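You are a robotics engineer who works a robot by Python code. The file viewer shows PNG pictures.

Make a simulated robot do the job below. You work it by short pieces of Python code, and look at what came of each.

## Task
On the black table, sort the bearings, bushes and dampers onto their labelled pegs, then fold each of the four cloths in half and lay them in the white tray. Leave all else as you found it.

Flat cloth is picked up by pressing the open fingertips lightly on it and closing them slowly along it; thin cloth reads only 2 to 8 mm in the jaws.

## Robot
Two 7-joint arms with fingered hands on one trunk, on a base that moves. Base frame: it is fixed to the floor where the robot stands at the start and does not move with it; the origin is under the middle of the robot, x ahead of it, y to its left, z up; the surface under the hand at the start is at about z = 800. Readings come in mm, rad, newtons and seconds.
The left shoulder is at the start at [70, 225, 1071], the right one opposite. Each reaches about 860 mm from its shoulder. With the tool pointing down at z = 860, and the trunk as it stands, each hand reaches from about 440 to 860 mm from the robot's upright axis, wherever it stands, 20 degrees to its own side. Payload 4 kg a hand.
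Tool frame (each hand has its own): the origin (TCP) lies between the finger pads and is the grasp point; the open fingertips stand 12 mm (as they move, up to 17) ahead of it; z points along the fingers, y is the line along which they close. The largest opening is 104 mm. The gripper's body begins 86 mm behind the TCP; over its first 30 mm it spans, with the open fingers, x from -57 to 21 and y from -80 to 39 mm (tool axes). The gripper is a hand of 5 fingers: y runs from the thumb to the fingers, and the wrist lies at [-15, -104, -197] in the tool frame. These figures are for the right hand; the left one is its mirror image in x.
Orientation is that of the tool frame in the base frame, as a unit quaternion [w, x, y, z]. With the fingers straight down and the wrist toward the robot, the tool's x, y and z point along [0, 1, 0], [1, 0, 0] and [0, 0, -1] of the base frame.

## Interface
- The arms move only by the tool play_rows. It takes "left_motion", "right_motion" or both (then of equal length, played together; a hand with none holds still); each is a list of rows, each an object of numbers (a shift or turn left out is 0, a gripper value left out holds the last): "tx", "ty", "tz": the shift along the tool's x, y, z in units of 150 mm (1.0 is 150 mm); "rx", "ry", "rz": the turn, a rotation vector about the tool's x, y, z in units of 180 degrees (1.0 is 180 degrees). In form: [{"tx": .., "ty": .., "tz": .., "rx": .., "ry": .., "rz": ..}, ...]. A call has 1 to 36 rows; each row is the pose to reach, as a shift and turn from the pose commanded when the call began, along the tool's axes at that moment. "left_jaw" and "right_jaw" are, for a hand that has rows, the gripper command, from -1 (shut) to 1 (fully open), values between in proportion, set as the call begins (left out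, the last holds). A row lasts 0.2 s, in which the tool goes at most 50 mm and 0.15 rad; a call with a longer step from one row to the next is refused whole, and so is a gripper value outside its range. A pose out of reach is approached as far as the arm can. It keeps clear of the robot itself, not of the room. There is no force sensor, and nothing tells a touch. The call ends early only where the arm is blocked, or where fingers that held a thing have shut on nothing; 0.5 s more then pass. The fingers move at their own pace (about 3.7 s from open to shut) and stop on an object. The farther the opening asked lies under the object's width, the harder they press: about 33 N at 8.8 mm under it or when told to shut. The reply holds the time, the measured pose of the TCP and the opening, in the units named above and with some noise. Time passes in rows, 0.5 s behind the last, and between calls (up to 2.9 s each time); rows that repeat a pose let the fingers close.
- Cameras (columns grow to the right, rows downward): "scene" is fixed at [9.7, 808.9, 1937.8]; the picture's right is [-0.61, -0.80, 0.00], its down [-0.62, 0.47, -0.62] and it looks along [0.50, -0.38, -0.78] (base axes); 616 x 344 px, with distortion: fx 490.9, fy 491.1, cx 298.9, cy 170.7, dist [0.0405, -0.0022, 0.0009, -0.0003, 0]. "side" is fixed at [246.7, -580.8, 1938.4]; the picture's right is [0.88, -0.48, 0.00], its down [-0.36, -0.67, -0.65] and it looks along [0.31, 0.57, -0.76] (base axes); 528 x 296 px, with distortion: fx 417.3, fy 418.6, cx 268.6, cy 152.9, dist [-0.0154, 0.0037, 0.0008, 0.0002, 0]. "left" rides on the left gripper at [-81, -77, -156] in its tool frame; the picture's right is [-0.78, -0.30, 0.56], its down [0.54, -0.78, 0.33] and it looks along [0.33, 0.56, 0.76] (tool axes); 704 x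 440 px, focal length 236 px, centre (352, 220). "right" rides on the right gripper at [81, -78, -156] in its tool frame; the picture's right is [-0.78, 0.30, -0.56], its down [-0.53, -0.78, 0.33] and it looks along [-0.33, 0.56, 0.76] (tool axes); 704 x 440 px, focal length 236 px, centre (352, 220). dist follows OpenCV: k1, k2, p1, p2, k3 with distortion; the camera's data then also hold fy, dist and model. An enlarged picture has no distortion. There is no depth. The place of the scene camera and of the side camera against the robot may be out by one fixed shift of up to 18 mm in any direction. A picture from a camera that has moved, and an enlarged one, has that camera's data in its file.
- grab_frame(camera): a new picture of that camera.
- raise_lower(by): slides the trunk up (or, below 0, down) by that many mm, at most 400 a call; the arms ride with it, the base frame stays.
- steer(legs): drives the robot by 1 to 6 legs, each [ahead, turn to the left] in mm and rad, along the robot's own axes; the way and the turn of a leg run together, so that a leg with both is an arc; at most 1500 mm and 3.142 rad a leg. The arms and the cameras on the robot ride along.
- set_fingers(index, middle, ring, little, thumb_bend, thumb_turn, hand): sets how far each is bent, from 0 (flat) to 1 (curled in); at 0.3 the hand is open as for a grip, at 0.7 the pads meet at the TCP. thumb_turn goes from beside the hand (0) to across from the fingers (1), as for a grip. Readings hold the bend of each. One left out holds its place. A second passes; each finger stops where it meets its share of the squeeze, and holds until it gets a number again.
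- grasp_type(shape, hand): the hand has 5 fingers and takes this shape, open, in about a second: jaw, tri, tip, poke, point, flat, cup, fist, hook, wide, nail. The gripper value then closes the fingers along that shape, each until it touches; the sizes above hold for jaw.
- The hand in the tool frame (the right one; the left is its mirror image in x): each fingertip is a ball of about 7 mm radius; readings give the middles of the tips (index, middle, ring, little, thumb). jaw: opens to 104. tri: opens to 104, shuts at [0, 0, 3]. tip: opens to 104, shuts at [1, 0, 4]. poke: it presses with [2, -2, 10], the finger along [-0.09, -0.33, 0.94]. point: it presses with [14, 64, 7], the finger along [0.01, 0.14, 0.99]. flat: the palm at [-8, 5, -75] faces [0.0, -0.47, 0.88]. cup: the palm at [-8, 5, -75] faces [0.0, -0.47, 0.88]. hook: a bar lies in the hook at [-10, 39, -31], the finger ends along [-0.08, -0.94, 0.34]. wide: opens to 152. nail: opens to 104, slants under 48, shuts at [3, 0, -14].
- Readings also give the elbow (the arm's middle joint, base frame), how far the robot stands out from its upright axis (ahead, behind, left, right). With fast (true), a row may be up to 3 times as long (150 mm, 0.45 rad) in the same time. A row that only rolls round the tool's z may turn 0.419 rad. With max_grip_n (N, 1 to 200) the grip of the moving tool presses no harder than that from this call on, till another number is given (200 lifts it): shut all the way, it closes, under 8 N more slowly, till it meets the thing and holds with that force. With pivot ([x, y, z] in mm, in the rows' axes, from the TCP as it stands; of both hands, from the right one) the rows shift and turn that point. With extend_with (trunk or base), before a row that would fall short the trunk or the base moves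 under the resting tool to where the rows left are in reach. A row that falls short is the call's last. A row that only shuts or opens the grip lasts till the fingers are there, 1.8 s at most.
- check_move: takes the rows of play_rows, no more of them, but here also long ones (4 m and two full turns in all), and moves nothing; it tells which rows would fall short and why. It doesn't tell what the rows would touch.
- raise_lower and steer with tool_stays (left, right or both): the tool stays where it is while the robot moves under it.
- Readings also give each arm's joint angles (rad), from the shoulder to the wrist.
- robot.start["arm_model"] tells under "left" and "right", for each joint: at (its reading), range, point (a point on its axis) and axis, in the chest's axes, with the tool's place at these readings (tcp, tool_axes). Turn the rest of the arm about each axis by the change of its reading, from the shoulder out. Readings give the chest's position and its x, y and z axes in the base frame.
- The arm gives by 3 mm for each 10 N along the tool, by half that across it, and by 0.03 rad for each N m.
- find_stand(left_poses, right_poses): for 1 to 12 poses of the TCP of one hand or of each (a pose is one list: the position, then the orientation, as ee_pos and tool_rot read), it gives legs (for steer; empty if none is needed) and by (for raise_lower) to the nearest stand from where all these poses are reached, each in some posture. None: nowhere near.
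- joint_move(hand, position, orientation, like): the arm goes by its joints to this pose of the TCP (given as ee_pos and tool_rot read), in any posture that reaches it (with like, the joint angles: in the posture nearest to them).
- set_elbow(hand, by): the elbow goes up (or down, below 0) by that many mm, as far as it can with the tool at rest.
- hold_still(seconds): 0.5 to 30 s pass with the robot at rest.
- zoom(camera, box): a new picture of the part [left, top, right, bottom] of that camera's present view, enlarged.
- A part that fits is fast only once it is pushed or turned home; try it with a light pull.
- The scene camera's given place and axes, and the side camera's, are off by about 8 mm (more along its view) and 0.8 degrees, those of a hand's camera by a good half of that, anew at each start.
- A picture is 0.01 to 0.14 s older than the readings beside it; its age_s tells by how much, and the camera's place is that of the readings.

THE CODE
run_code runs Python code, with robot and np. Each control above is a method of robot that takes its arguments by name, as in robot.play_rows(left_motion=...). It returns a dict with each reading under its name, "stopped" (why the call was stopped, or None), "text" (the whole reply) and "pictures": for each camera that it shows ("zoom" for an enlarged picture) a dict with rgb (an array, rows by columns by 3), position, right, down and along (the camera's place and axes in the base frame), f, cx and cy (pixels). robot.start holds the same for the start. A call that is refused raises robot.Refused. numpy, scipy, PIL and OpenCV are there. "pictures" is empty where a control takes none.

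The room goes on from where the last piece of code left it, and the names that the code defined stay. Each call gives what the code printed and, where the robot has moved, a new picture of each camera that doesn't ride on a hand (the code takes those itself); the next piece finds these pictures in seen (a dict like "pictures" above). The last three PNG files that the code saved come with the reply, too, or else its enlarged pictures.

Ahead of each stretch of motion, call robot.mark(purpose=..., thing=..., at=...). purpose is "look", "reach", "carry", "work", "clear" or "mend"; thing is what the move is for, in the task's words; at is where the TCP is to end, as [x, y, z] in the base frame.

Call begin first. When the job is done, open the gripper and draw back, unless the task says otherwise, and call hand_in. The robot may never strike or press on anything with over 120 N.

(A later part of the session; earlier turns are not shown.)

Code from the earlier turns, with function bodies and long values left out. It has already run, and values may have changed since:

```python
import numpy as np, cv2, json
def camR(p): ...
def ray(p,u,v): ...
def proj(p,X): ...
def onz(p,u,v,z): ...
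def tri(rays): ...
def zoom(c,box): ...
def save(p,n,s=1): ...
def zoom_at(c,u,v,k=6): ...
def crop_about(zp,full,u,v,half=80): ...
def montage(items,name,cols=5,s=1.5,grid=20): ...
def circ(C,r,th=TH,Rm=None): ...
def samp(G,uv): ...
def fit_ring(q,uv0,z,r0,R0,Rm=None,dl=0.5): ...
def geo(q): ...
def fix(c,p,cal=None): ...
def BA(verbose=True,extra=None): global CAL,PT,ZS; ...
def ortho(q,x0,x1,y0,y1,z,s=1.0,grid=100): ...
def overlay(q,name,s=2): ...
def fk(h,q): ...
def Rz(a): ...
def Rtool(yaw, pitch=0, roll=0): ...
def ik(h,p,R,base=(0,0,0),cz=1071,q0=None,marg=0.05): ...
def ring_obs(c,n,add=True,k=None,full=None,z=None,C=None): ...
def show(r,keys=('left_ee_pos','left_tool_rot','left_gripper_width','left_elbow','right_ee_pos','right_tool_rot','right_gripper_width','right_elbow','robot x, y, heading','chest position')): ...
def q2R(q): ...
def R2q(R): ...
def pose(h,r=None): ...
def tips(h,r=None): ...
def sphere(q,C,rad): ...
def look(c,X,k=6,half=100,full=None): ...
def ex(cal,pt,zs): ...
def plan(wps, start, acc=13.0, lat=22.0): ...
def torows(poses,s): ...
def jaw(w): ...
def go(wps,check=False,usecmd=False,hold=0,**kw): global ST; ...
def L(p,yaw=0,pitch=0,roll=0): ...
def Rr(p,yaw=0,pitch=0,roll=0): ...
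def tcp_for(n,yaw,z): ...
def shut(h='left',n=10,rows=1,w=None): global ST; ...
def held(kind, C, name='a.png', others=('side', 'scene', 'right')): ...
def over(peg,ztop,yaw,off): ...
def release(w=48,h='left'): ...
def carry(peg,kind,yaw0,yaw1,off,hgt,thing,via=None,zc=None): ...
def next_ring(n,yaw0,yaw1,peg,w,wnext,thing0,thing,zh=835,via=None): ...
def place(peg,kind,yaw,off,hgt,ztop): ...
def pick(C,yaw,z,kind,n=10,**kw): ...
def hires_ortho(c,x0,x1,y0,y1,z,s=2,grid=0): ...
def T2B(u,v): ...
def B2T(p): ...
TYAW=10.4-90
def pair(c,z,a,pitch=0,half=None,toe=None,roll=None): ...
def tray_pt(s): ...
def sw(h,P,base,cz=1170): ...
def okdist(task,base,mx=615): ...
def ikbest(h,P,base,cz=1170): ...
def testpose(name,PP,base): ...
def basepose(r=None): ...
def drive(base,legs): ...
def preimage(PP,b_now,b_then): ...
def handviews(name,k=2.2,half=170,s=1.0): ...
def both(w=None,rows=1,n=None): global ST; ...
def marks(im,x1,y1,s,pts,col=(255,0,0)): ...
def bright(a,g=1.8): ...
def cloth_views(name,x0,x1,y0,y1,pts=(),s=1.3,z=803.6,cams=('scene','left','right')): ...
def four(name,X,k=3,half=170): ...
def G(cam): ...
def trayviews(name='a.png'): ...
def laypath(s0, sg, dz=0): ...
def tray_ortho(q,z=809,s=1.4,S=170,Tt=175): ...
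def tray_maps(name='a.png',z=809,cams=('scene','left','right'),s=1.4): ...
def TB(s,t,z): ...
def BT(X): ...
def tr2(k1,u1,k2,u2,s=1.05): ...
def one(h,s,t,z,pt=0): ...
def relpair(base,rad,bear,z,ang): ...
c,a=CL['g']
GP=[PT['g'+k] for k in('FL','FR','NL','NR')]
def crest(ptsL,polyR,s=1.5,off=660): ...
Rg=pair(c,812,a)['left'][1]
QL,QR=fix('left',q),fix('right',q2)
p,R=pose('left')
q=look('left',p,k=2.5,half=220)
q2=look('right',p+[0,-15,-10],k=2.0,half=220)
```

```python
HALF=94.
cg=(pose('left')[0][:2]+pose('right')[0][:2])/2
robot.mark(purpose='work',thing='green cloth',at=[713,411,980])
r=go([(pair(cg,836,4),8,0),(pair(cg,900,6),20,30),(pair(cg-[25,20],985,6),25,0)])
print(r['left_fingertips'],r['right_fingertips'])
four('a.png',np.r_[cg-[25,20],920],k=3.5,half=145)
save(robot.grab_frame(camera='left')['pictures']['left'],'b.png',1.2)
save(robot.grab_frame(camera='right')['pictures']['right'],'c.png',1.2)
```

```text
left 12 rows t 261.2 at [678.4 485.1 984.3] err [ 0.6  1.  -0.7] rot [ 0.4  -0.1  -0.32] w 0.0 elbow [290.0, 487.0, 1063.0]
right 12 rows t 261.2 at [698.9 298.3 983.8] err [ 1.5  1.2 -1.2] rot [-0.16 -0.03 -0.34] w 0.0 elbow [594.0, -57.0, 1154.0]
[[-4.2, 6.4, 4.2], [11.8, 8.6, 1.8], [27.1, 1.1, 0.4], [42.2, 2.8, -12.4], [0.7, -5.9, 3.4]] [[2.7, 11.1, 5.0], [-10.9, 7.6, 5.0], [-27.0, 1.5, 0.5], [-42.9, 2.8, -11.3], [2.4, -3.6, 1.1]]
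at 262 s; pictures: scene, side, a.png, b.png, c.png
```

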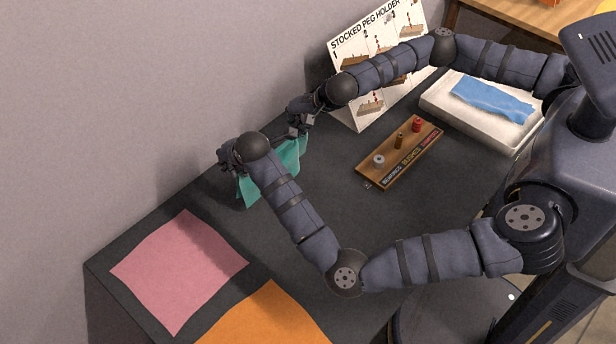

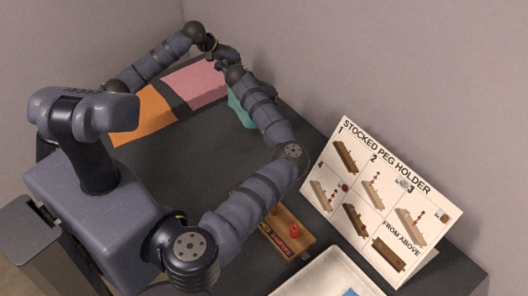

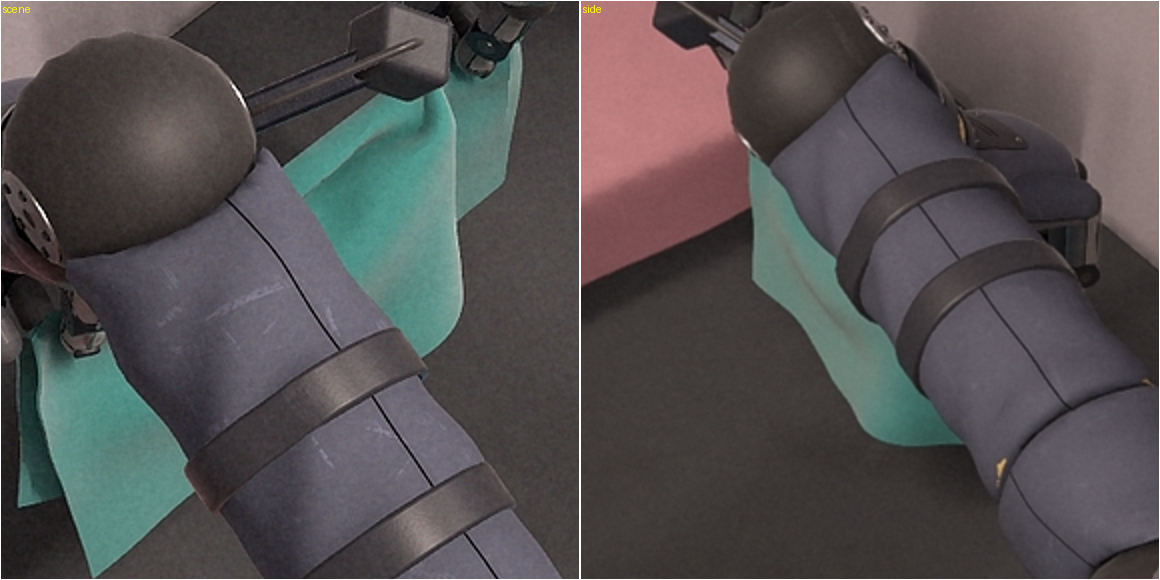

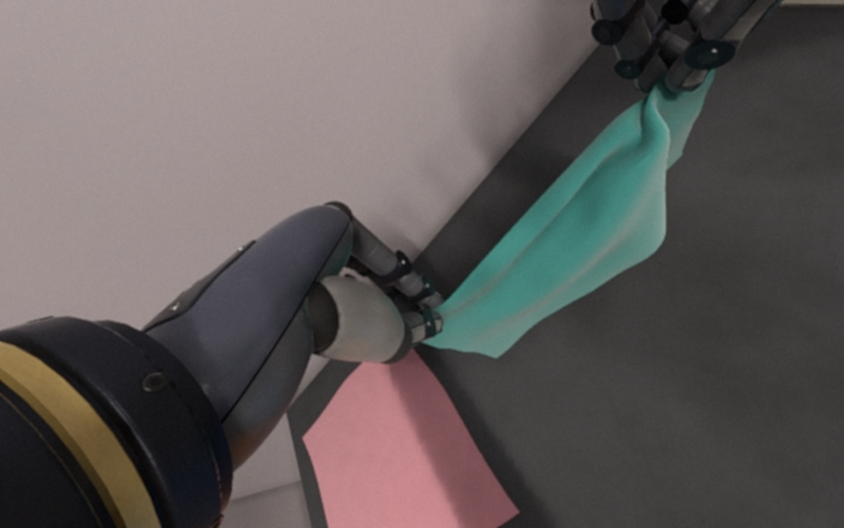

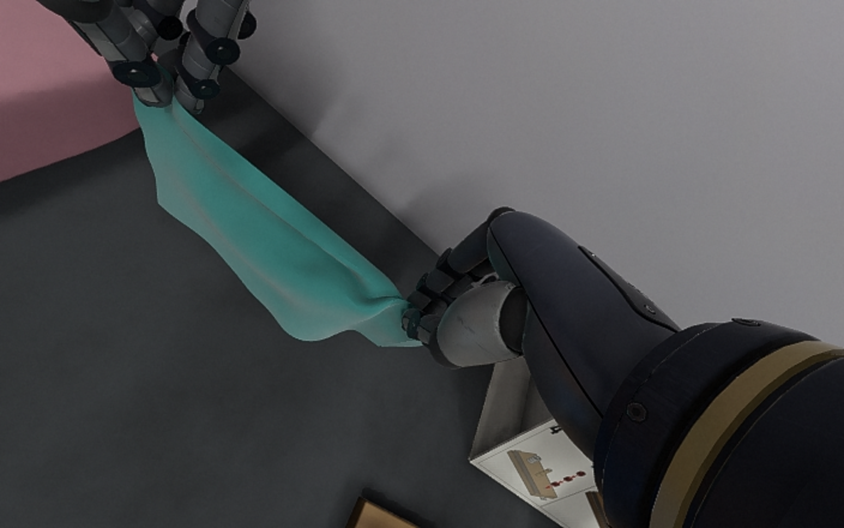

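```python
gl,gr=G('left'),G('right'); cm=(pose('left')[0]+pose('right')[0])/2
for n,ul,ur in[('NL',(497,358),(159,203)),('NR',(683,155),(381,347))]:
    X,e=tri([ray(gl,*(np.array(ul)/1.2)),ray(gr,*(np.array(ur)/1.2))]); print(n,X.round(1),np.round(e,1),(Rz(-6)@(X-cm)).round(1))
b0=basepose(); LEG=[[0,float(np.radians(-48-b0[2]))]]; bt=drive(b0,LEG); print(b0,bt)
PRE=preimage(pair(tray_pt(-70),1050,TYAW),b0,bt); print(PRE['left'][0].round(),PRE['right'][0].round())
W=[(PRE,30,0)]
def laypath(s0,sg,dz=0,L_=120):
    k=L_/120
    return [(pair(tray_pt(s0+sg*d*k),827+(z-827)*k+dz,TYAW,sg*pt),v,15) for d,z,pt,v in[(92,932,2,14),(60,900,7,14),(24,860,12,12),(0,827,15,9)]]
go(W+[(preimage(pair(tray_pt(-105),965,TYAW),b0,bt),30,0)]+[(preimage(w[0],b0,bt),30,0) for w in laypath(0,-1)]+[(preimage(pair(tray_pt(45),832,TYAW,10),b0,bt),30,0)],check=True)
```

```text
NL [667.9 500.  845.8] [0.3 0.3] [  -9.3  109.9 -138.3]
NR [711.1 271.3 873.3] [0.6 0.6] [   9.8 -122.1 -110.8]
[141.1        -10.4         22.75694226] [141.1 -10.4 -48. ]
[ 543.  380. 1050.] [ 514.  194. 1050.]
32 rows: every row is in reach
left fingertips at the last pose, as now bent (base frame): [[661.0, 354.0, 828.0], [669.0, 369.0, 832.0], [667.0, 387.0, 833.0], [672.0, 400.0, 846.0], [652.0, 364.0, 828.0]]
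right fingertips at the last pose, as now bent (base frame): [[639.0, 178.0, 829.0], [636.0, 165.0, 830.0], [630.0, 149.0, 832.0], [631.0, 133.0, 846.0], [624.0, 176.0, 830.0]]
at 262 s; pictures: scene, side
```

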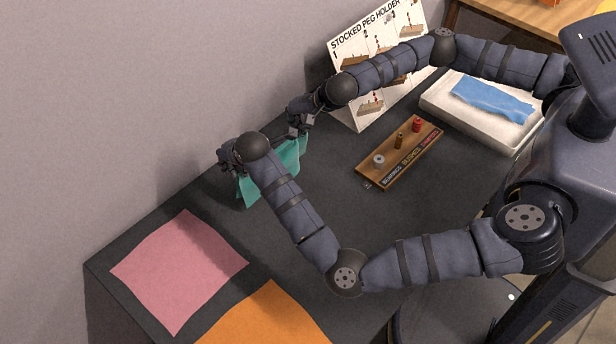

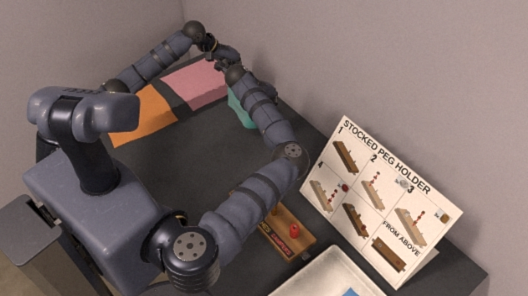

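```python
robot.mark(purpose='carry',thing='green cloth',at=[562,-347,830])
PRE=preimage(pair(tray_pt(-100),1045,TYAW),b0,bt)
r=go([(PRE,30,0)])
if not r['stopped']:
    ST=robot.steer(legs=LEG); show(ST)
    r=go([(pair(tray_pt(-104),958,TYAW),18,0)])
trayviews()
```

```text
left 11 rows t 264.4 at [ 513.4  383.7 1045.5] err [ 0.1 -0.6  0.5] rot [-0.16  0.03  0.48] w 0.0 elbow [183.0, 532.0, 1068.0]
right 11 rows t 264.4 at [ 485.2  196.9 1044.7] err [ 0.8 -1.6 -0.3] rot [ 0.   -0.16  0.33] w 0.0 elbow [567.0, -66.0, 1303.0]
t 268.3 stopped None {'left_ee_pos': [634.1, -236.8, 1045.0], 'left_tool_rot': [0.001, 1.0, -0.019, -0.003], 'left_gripper_width': 0.0, 'left_elbow': [669.0, 124.0, 1068.0], 'right_ee_pos': [448.4, -269.9, 1044.6], 'right_tool_rot': [0.001, 0.981, 0.193, 0.0], 'right_gripper_width': 0.0, 'right_elbow': [225.0, -432.0, 1302.0], 'robot x, y, heading': [141.1, -9.2, -0.85], 'chest position': [141.5, -10.3, 1168.3]}
left 6 rows t 270.4 at [ 635.4 -227.   958. ] err [-0.3  0.7  0. ] rot [-0.11  0.35 -0.12] w 0.0 elbow [650.0, 166.0, 1041.0]
right 6 rows t 270.4 at [ 450.3 -261.6  957.9] err [-0.5  0.1 -0.1] rot [-0.11 -0.02 -0.14] w 0.0 elbow [254.0, -433.0, 1240.0]
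at 271 s; pictures: scene, side, a.png, b.png, c.png
```

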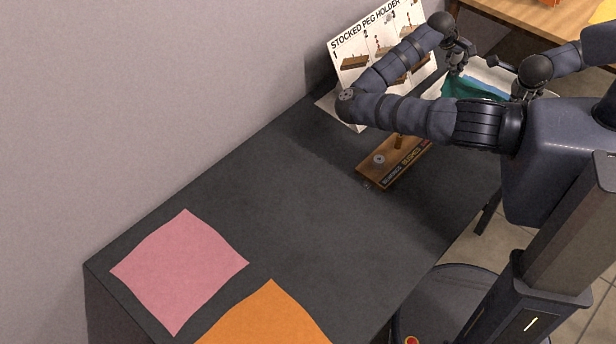

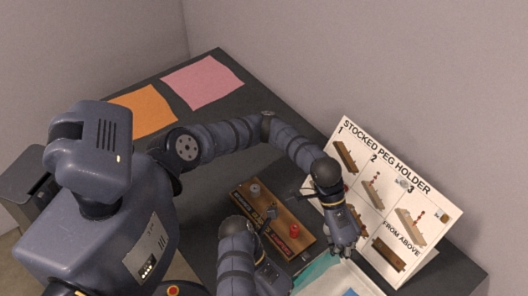

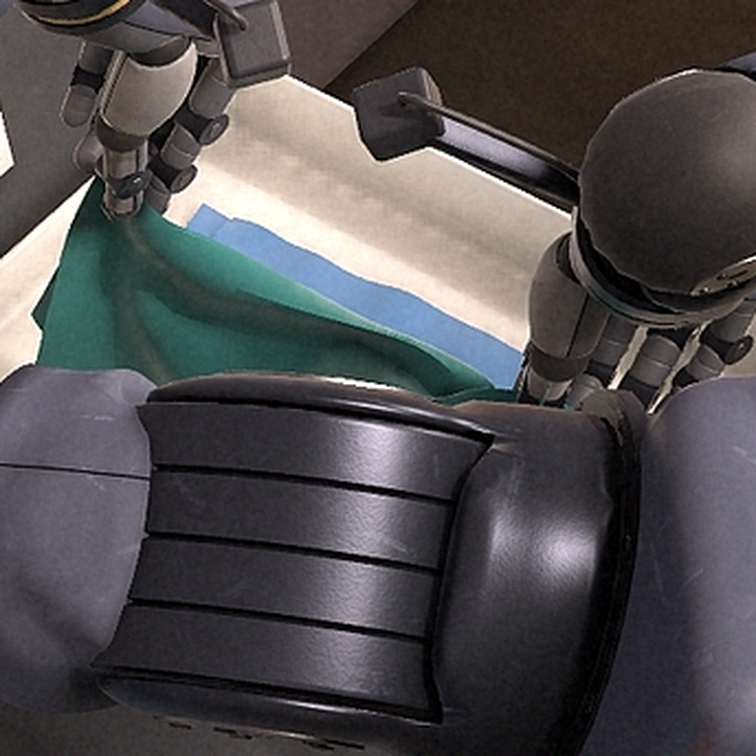

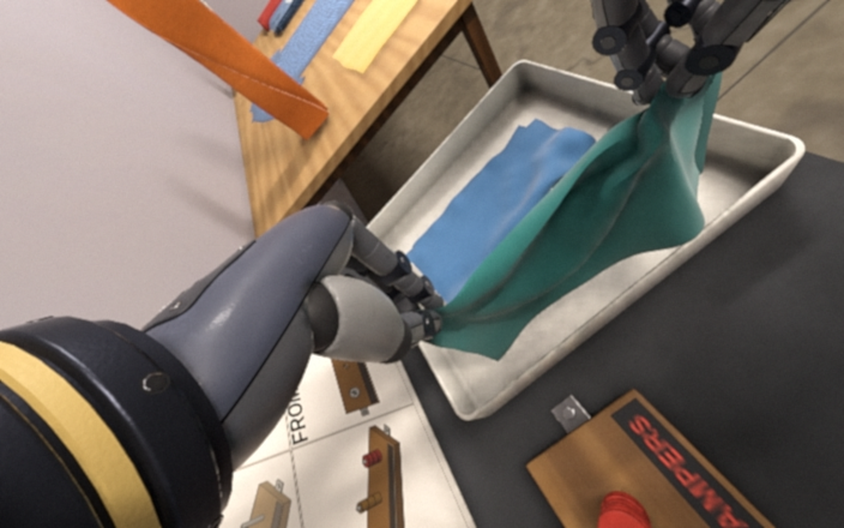

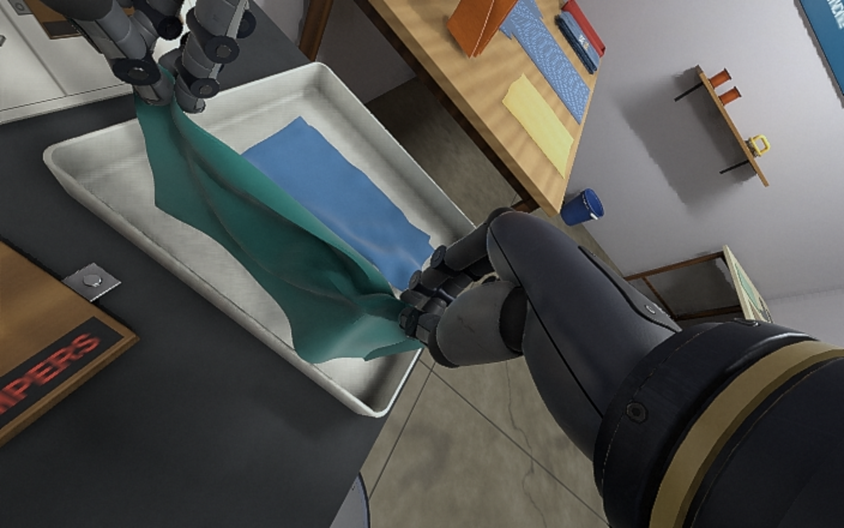

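```python
r=go(laypath(-6,-1,dz=3))
tray_maps()
save(robot.grab_frame(camera='left')['pictures']['left'],'b.png',1.2)
save(robot.grab_frame(camera='right')['pictures']['right'],'c.png',1.2)
```

```text
left 15 rows t 274.7 at [ 654.9 -324.6  830.4] err [ 1.5 -0.5  0.4] rot [-0.   -0.75  0.12] w 0.0 elbow [634.0, 29.0, 995.0]
right 15 rows t 274.7 at [ 469.2 -358.1  830.4] err [ 0.7 -0.   0.4] rot [0.13 0.2  0.31] w 0.0 elbow [191.0, -494.0, 1155.0]
at 275 s; pictures: scene, side, a.png, b.png, c.png
```

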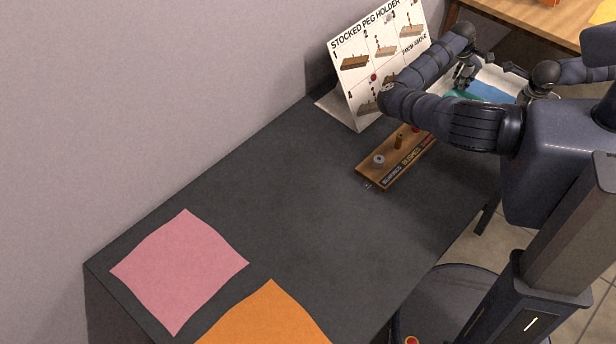

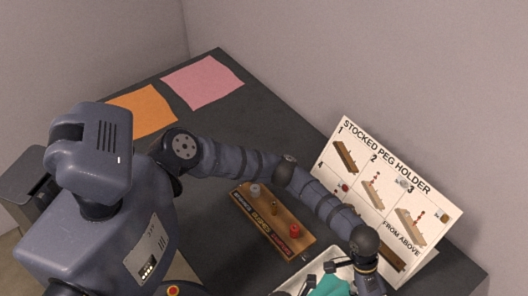

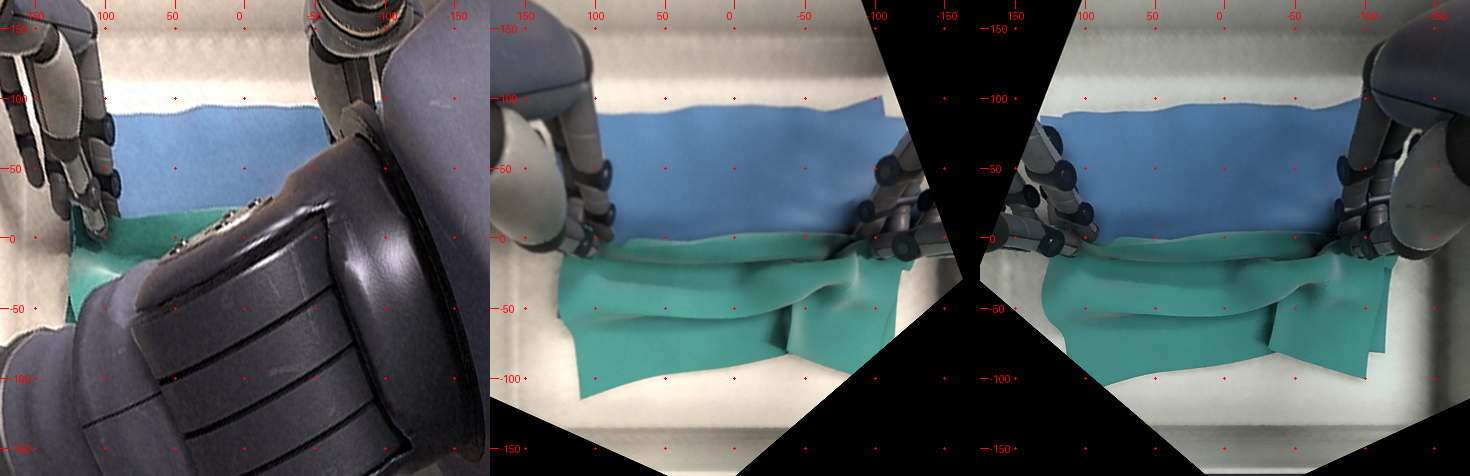

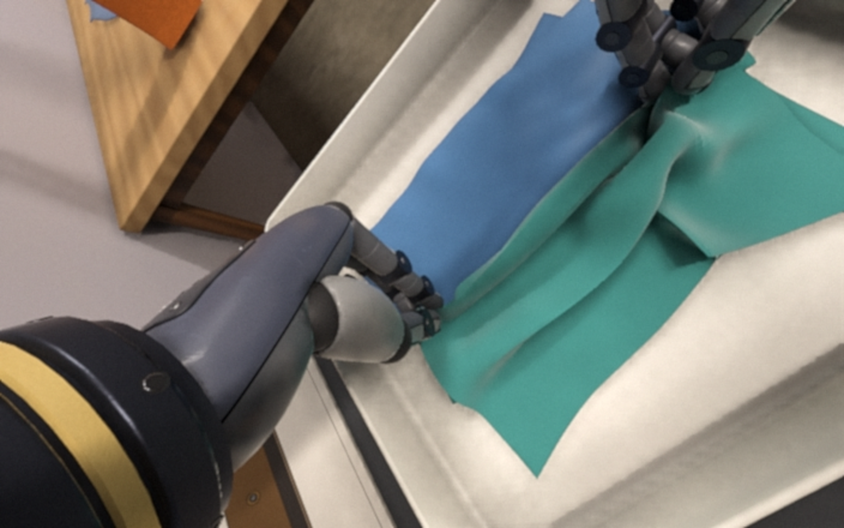

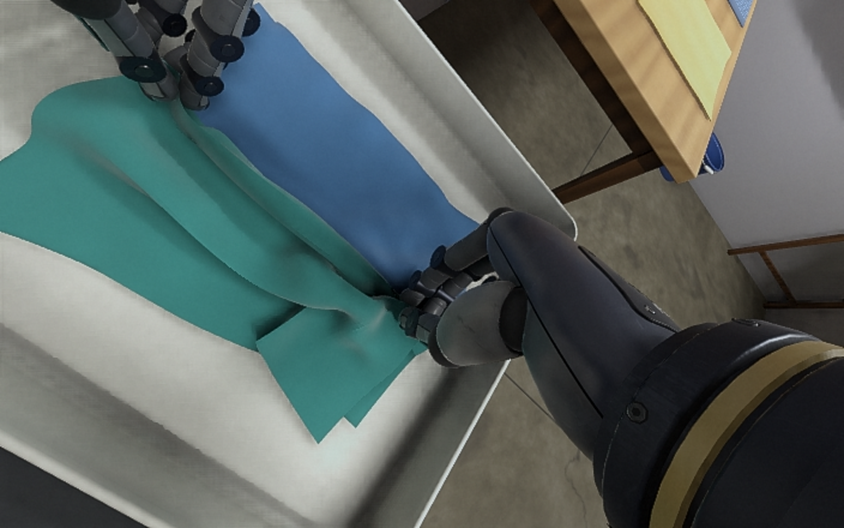

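```python
p,R=pose('right')
q=look('right',p+[0,20,-10],k=2.6,half=220); q2=look('left',p+[0,20,-10],k=2.0,half=220)
for x in(q,q2): x['rgb']=bright(x['rgb'],1.6)
montage([('r',q),('l',q2)],'a.png',cols=2,s=1.6)
```

```text
at 275 s; pictures: a.png
```

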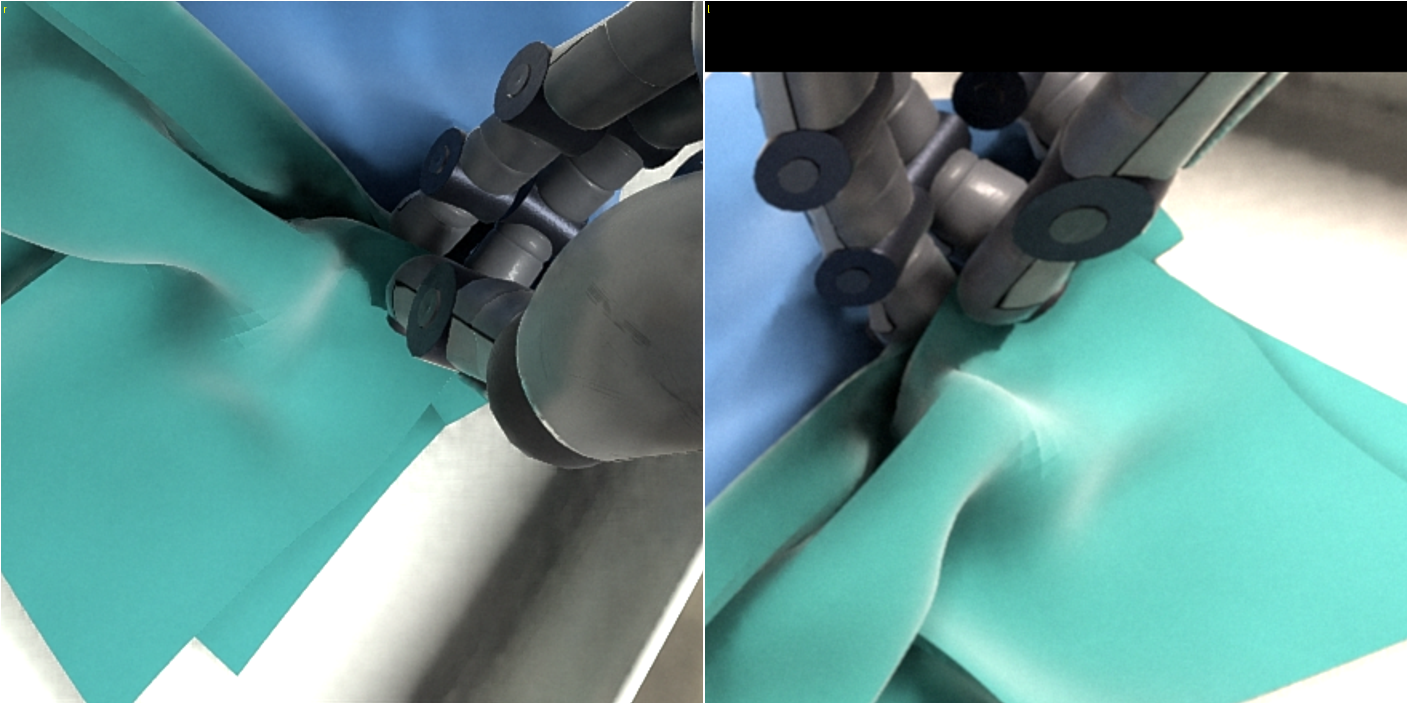

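```python
robot.mark(purpose='mend',thing='green cloth',at=[float(v) for v in TB(0,-94,820).round()])
shut('right',n=None,w=22)
r=go([(one('right',-4,-96,858,0),10,0)])
p,R=pose('right')
q=look('right',TB(-10,-85,818),k=2.4,half=220); q2=look('left',TB(-10,-85,818),k=2.0,half=220)
QR,QL=fix('right',q),fix('left',q2)
for x in(q,q2): x['rgb']=bright(x['rgb'],1.5)
montage([('r',q),('l',q2)],'b.png',cols=2,s=1.6)
tray_maps(z=820)
```

```text
t 275.7 None w 22.6 [469.0, -357.9, 830.1] [[6.0, 19.4, 4.2], [-11.2, 18.9, 4.1], [-27.8, 18.1, 0.8], [-42.4, 20.8, -12.1], [0.3, -19.4, 3.0]]
right 9 rows t 278.0 at [ 466.4 -359.9  858.2] err [-0.5  0.5  0.2] rot [ 0.29 -0.29 -0.14] w 22.3 elbow [217.0, -477.0, 1180.0]
at 278 s; pictures: scene, side, b.png, a.png
```

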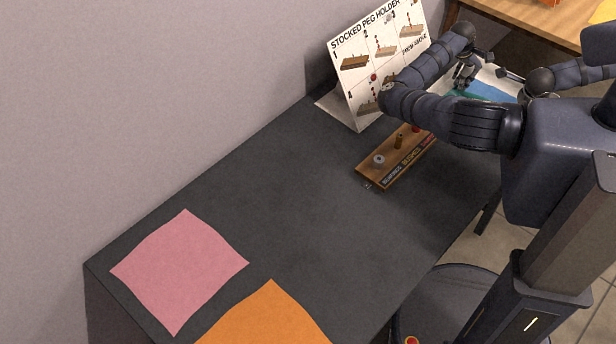

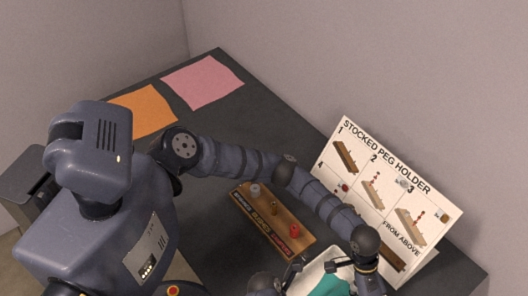

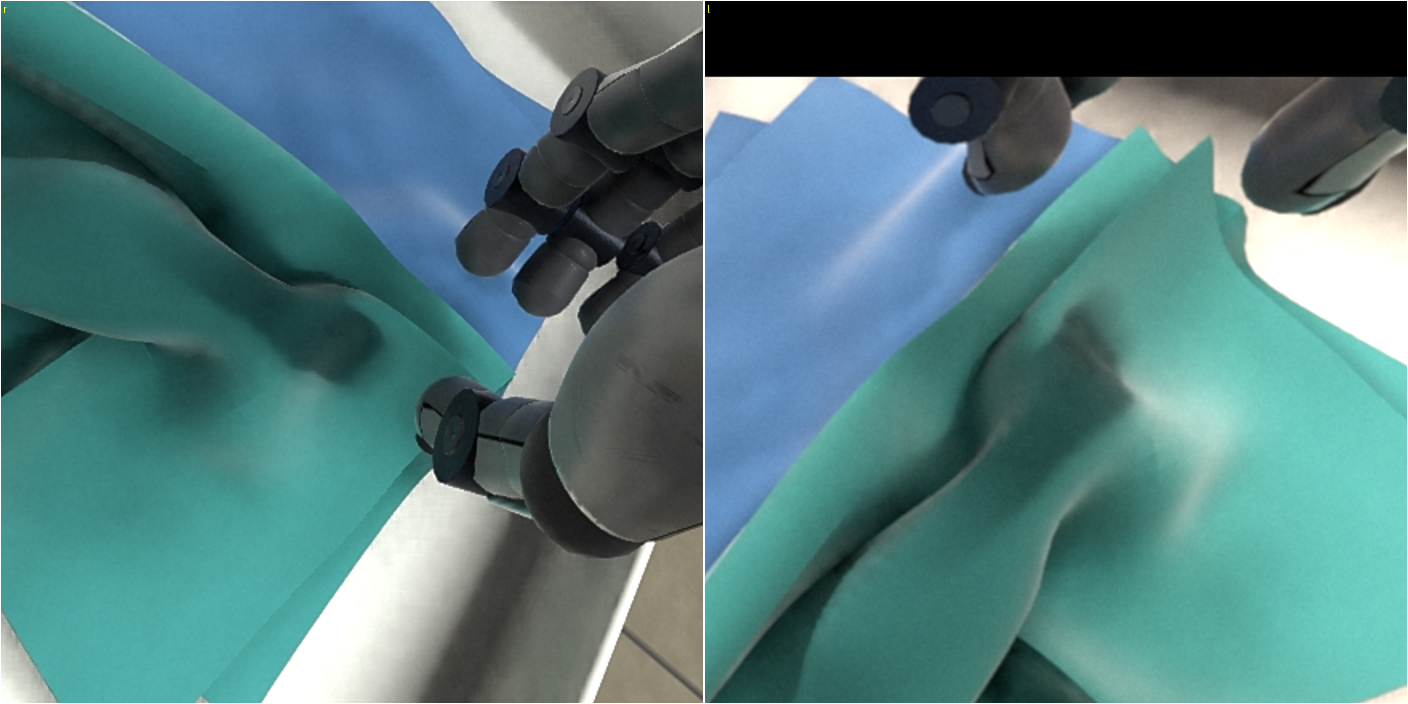

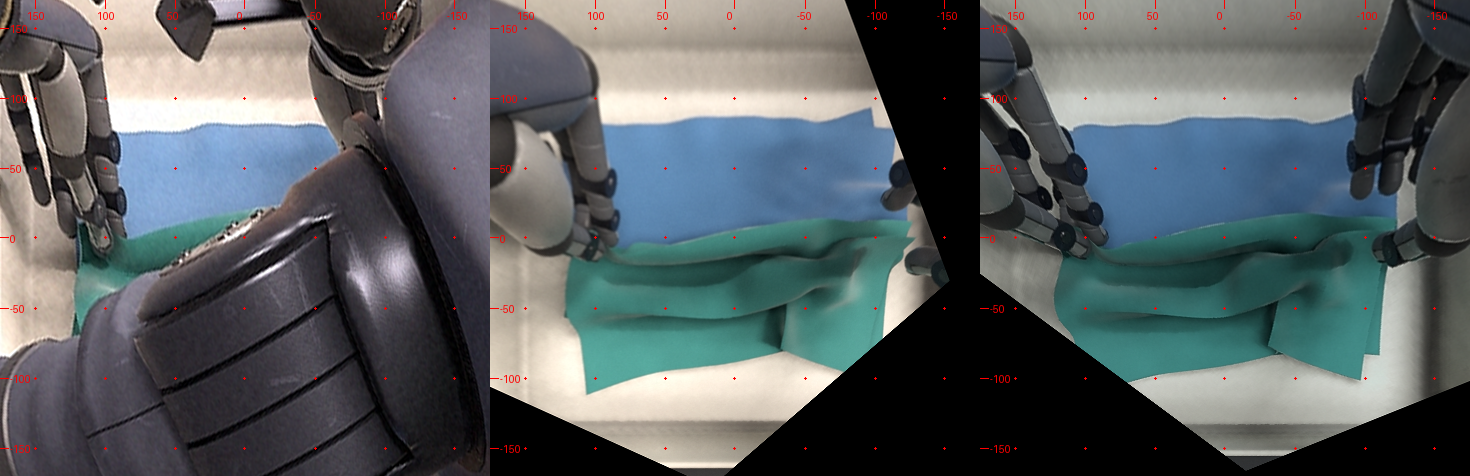

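```python
for nm,uv in[('A',(1145,127)),('A low',(1175,163)),('B',(1212,135)),('B mid',(1215,200)),('valley',(1240,203)),('v2',(1248,255)),('top edge',(1290,310))]:
    o,d=ray(QL,(uv[0]-704)/1.6,uv[1]/1.6); oo=BT(o); dd=Rz(-TYAW)@d
    print(nm,[(oo+dd*(t-oo[1])/dd[1]).round(0) for t in(-108,-115,-122)])
print('A corner',BT(tri([ray(QL,(1145-704)/1.6,127/1.6),ray(QR,514/1.6,372/1.6)])[0]).round(1),tri([ray(QL,(1145-704)/1.6,127/1.6),ray(QR,514/1.6,372/1.6)])[1])
print('knob',BT(tri([ray(QL,(1130-704)/1.6,392/1.6),ray(QR,318/1.6,377/1.6)])[0]).round(1))
zs=zoom('side',[280,245,380,296]); save(zs,'a.png',2.4)
p,R=pose('left')
q=look('left',TB(-30,100,815),k=2.2,half=220); q2=look('right',TB(-30,100,815),k=2.2,half=220)
for x in(q,q2): x['rgb']=bright(x['rgb'],1.4)
montage([('l',q),('r',q2)],'b.png',cols=2,s=1.6)
```

```text
A [array([   3., -108.,  841.]), array([   6., -115.,  833.]), array([   9., -122.,  825.])]
A low [array([  -4., -108.,  837.]), array([  -2., -115.,  828.]), array([   1., -122.,  820.])]
B [array([  -7., -108.,  843.]), array([  -5., -115.,  835.]), array([  -2., -122.,  828.])]
B mid [array([ -13., -108.,  833.]), array([ -11., -115.,  825.]), array([  -9., -122.,  816.])]
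valley [array([ -17., -108.,  834.]), array([ -15., -115.,  826.]), array([ -13., -122.,  818.])]
v2 [array([ -23., -108.,  826.]), array([ -21., -115.,  817.]), array([ -20., -122.,  808.])]
top edge [array([ -34., -108.,  819.]), array([ -33., -115.,  810.]), array([ -32., -122.,  801.])]
A corner [   7.9 -118.3  829.7] [0.7557070124846789, 0.7557070124847034]
knob [-26.1 -78.3 829.6]
at 278 s; pictures: a.png, b.png
```

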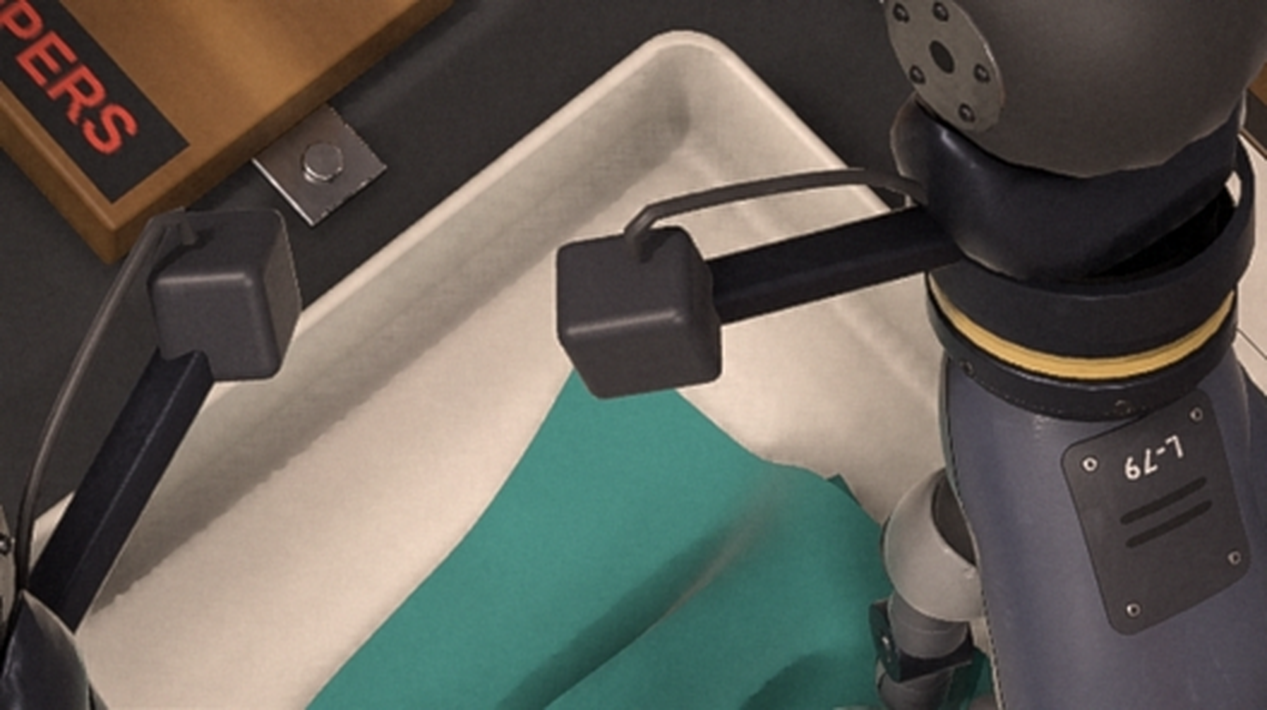

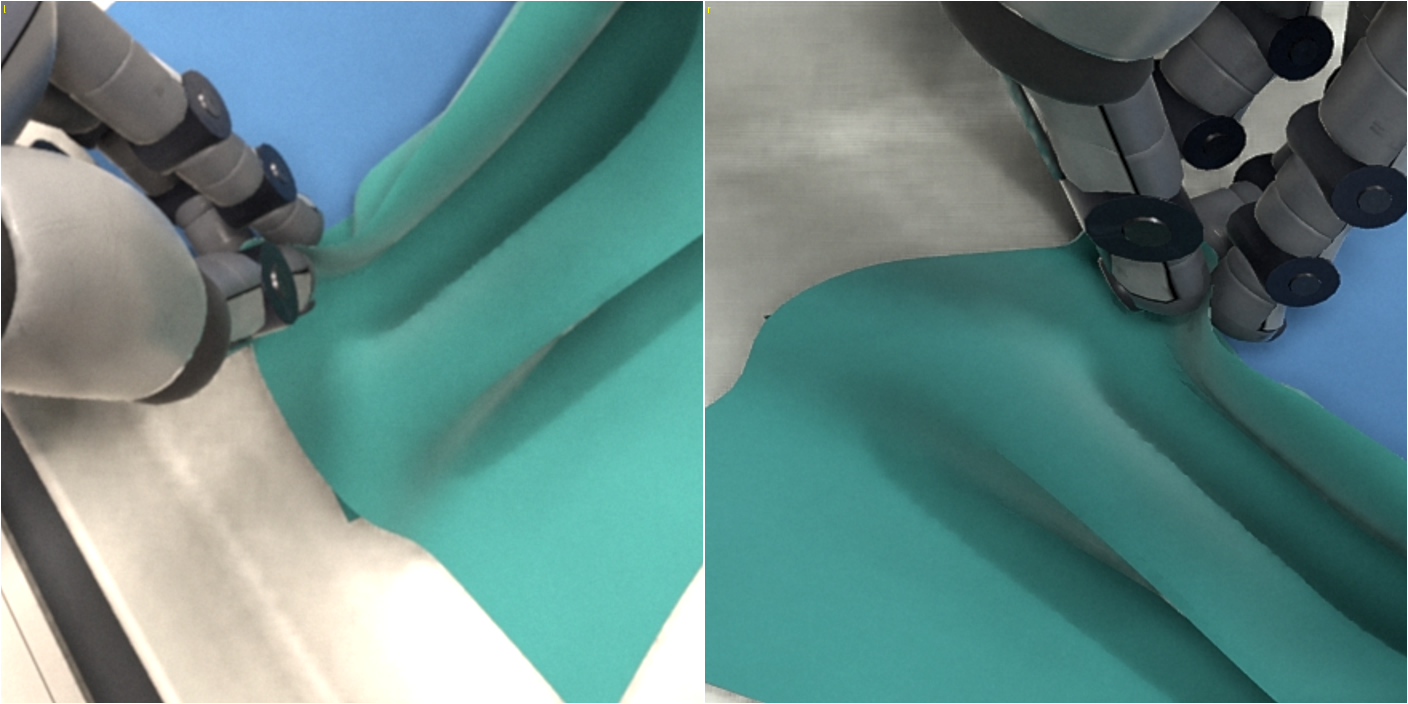

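```python
r=go([(one('right',-62,-96,850,-10),18,12),(one('right',-64,-96,821,-10),8,2),(one('right',-100,-106,820.8,-10),6,2),(one('right',-95,-106,862,-8),14,0)])
q=look('right',TB(-30,-85,818),k=1.8,half=220); q2=look('left',TB(-30,-85,818),k=1.7,half=220)
QR,QL=fix('right',q),fix('left',q2)
for x in(q,q2): x['rgb']=bright(x['rgb'],1.4)
montage([('r',q),('l',q2)],'b.png',cols=2,s=1.6)
tray_maps(z=815)
```

```text
right 17 rows t 281.7 at [ 440.5 -272.7  861.6] err [-0.1 -0.  -0.4] rot [-0.13  0.22 -0.19] w 22.0 elbow [238.0, -460.0, 1170.0]
at 282 s; pictures: scene, side, b.png, a.png
```

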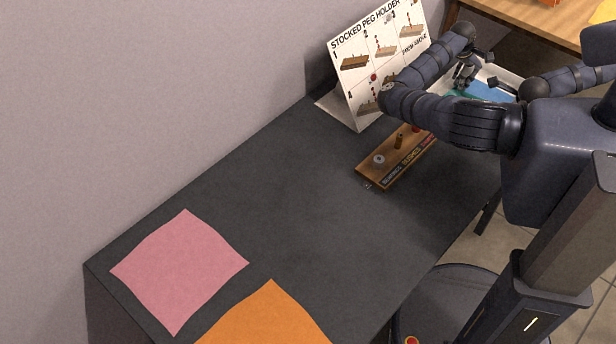

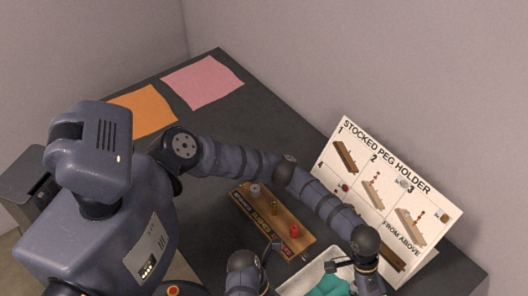

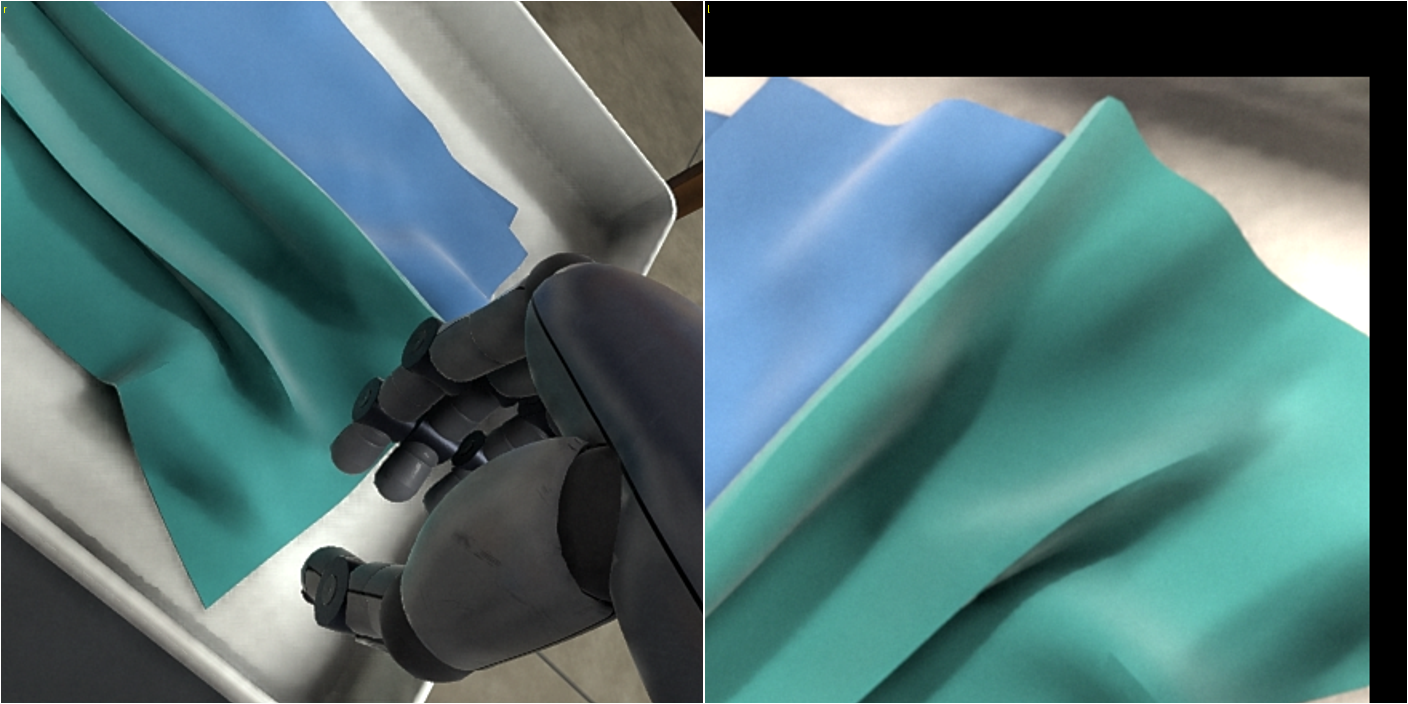

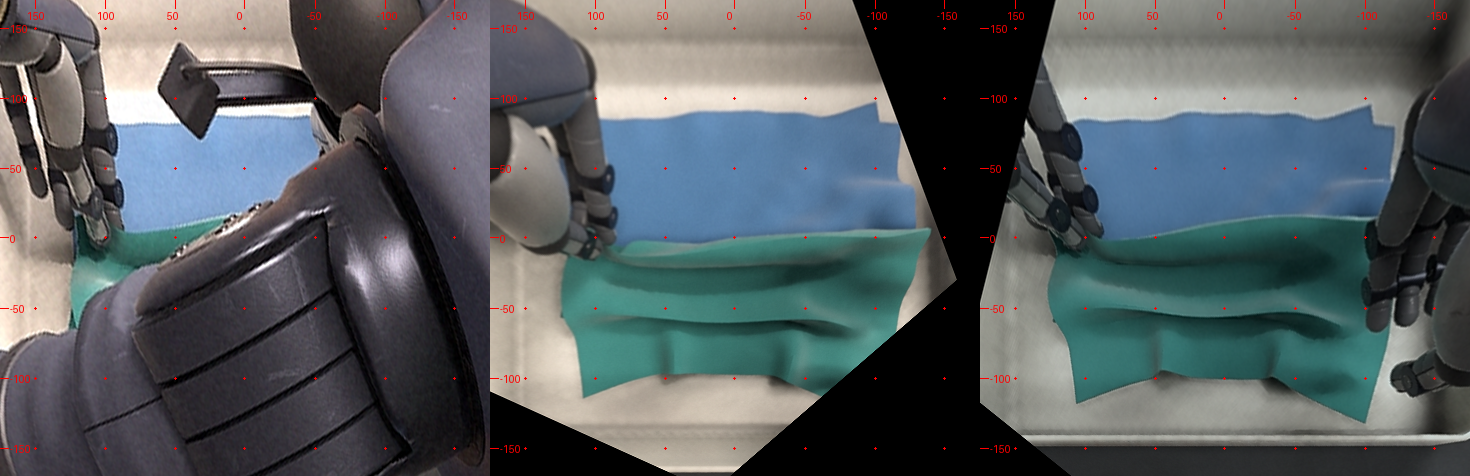

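```python
r=go([(one('right',-7,-94,860,4),20,12),(one('right',-7,-94,832,8),8,0)])
q=look('right',TB(-7,-94,828),k=2.4,half=220); q2=look('left',TB(-7,-85,822),k=2,half=220)
for x in(q,q2): x['rgb']=bright(x['rgb'],1.4)
montage([('r',q),('l',q2)],'a.png',cols=2,s=1.3)
shut('right',n=None,rows=3)
q=look('right',TB(-7,-94,828),k=2.4,half=220); q2=look('left',TB(-7,-85,822),k=2,half=220)
for x in(q,q2): x['rgb']=bright(x['rgb'],1.4)
montage([('r',q),('l',q2)],'b.png',cols=2,s=1.3)
```

```text
right 9 rows t 283.9 at [ 468.7 -357.8  832.2] err [ 0.4 -0.7  0.2] rot [-0.17  0.11  0.37] w 22.0 elbow [241.0, -457.0, 1160.0]
t 286.1 None w 0.0 [468.7, -357.5, 832.3] [[7.2, 3.9, 4.7], [-12.7, 1.2, 4.9], [-28.0, 0.4, 0.7], [-43.8, 1.3, -11.9], [-0.8, -5.4, 4.9]]
at 286 s; pictures: scene, side, a.png, b.png
```

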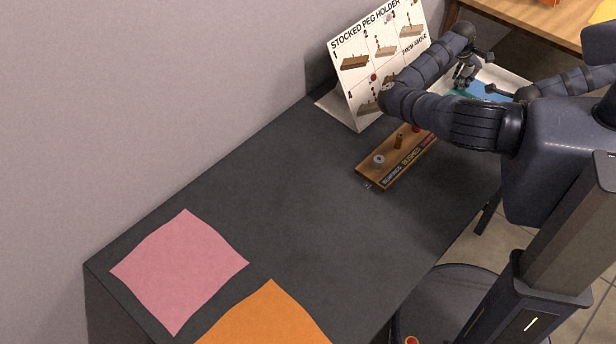

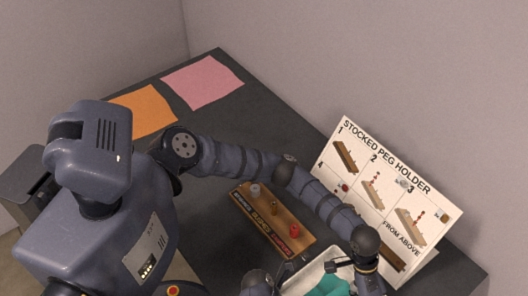

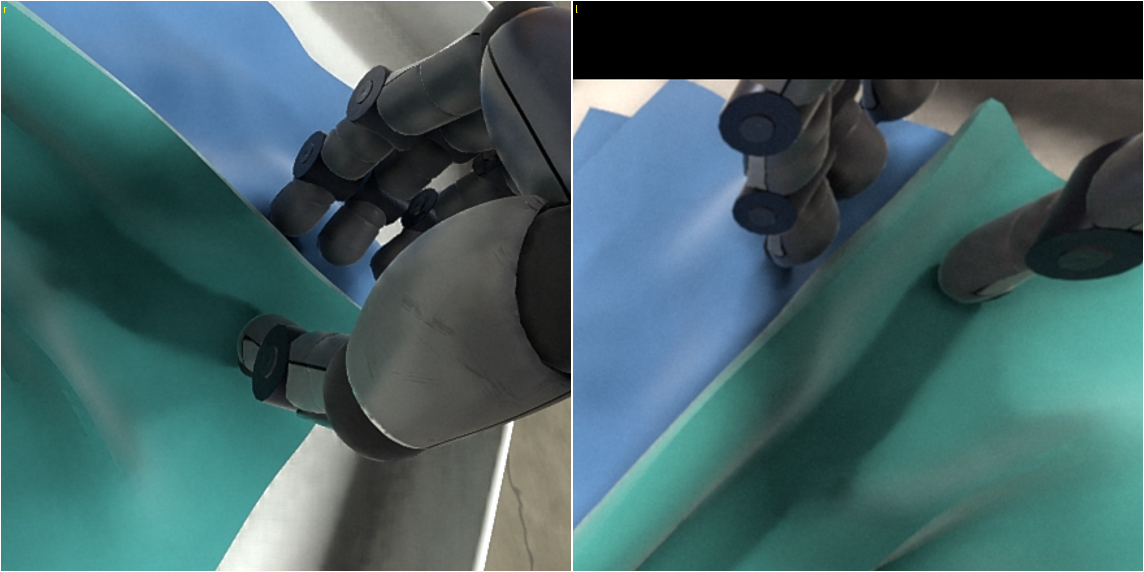

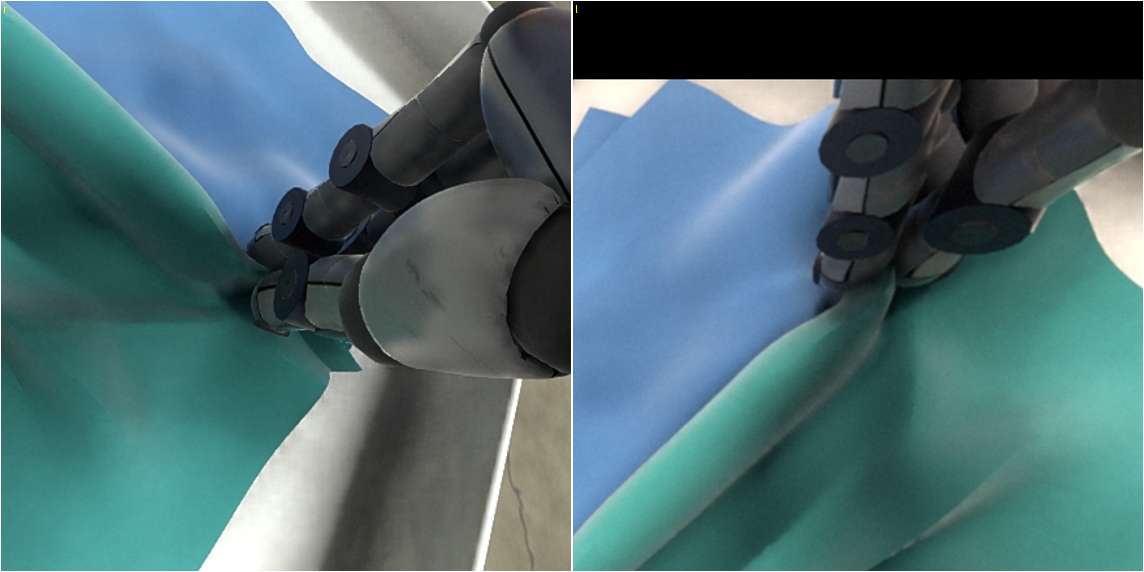

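```python
robot.mark(purpose='mend',thing='green cloth',at=[float(v) for v in TB(-130,0,1005).round()])
r=go([(pair(tray_pt(-12),860,TYAW,0),9,15),(pair(tray_pt(-70),960,TYAW),20,30),(pair(tray_pt(-130),1008,TYAW),20,0)])
print(r['left_fingertips'],r['right_fingertips'])
trayviews()
```

```text
left 19 rows t 290.4 at [ 630.9 -201.5 1006.9] err [-0.1  0.7 -1.1] rot [-0.23  0.12  0.11] w 0.0 elbow [655.0, 181.0, 1066.0]
right 19 rows t 290.4 at [ 446.2 -235.1 1007.2] err [ 0.1  1.  -0.8] rot [-0.11 -0.02 -0.03] w 0.0 elbow [258.0, -417.0, 1269.0]
[[-4.2, 6.4, 4.2], [12.6, 9.5, 2.5], [27.1, 1.1, 0.4], [42.2, 2.8, -12.4], [2.2, -4.2, 3.2]] [[7.2, 3.9, 4.7], [-12.7, 1.2, 4.9], [-28.0, 0.4, 0.7], [-43.8, 1.3, -11.9], [0.1, -6.3, 4.3]]
at 293 s; pictures: scene, side, a.png, b.png, c.png
```

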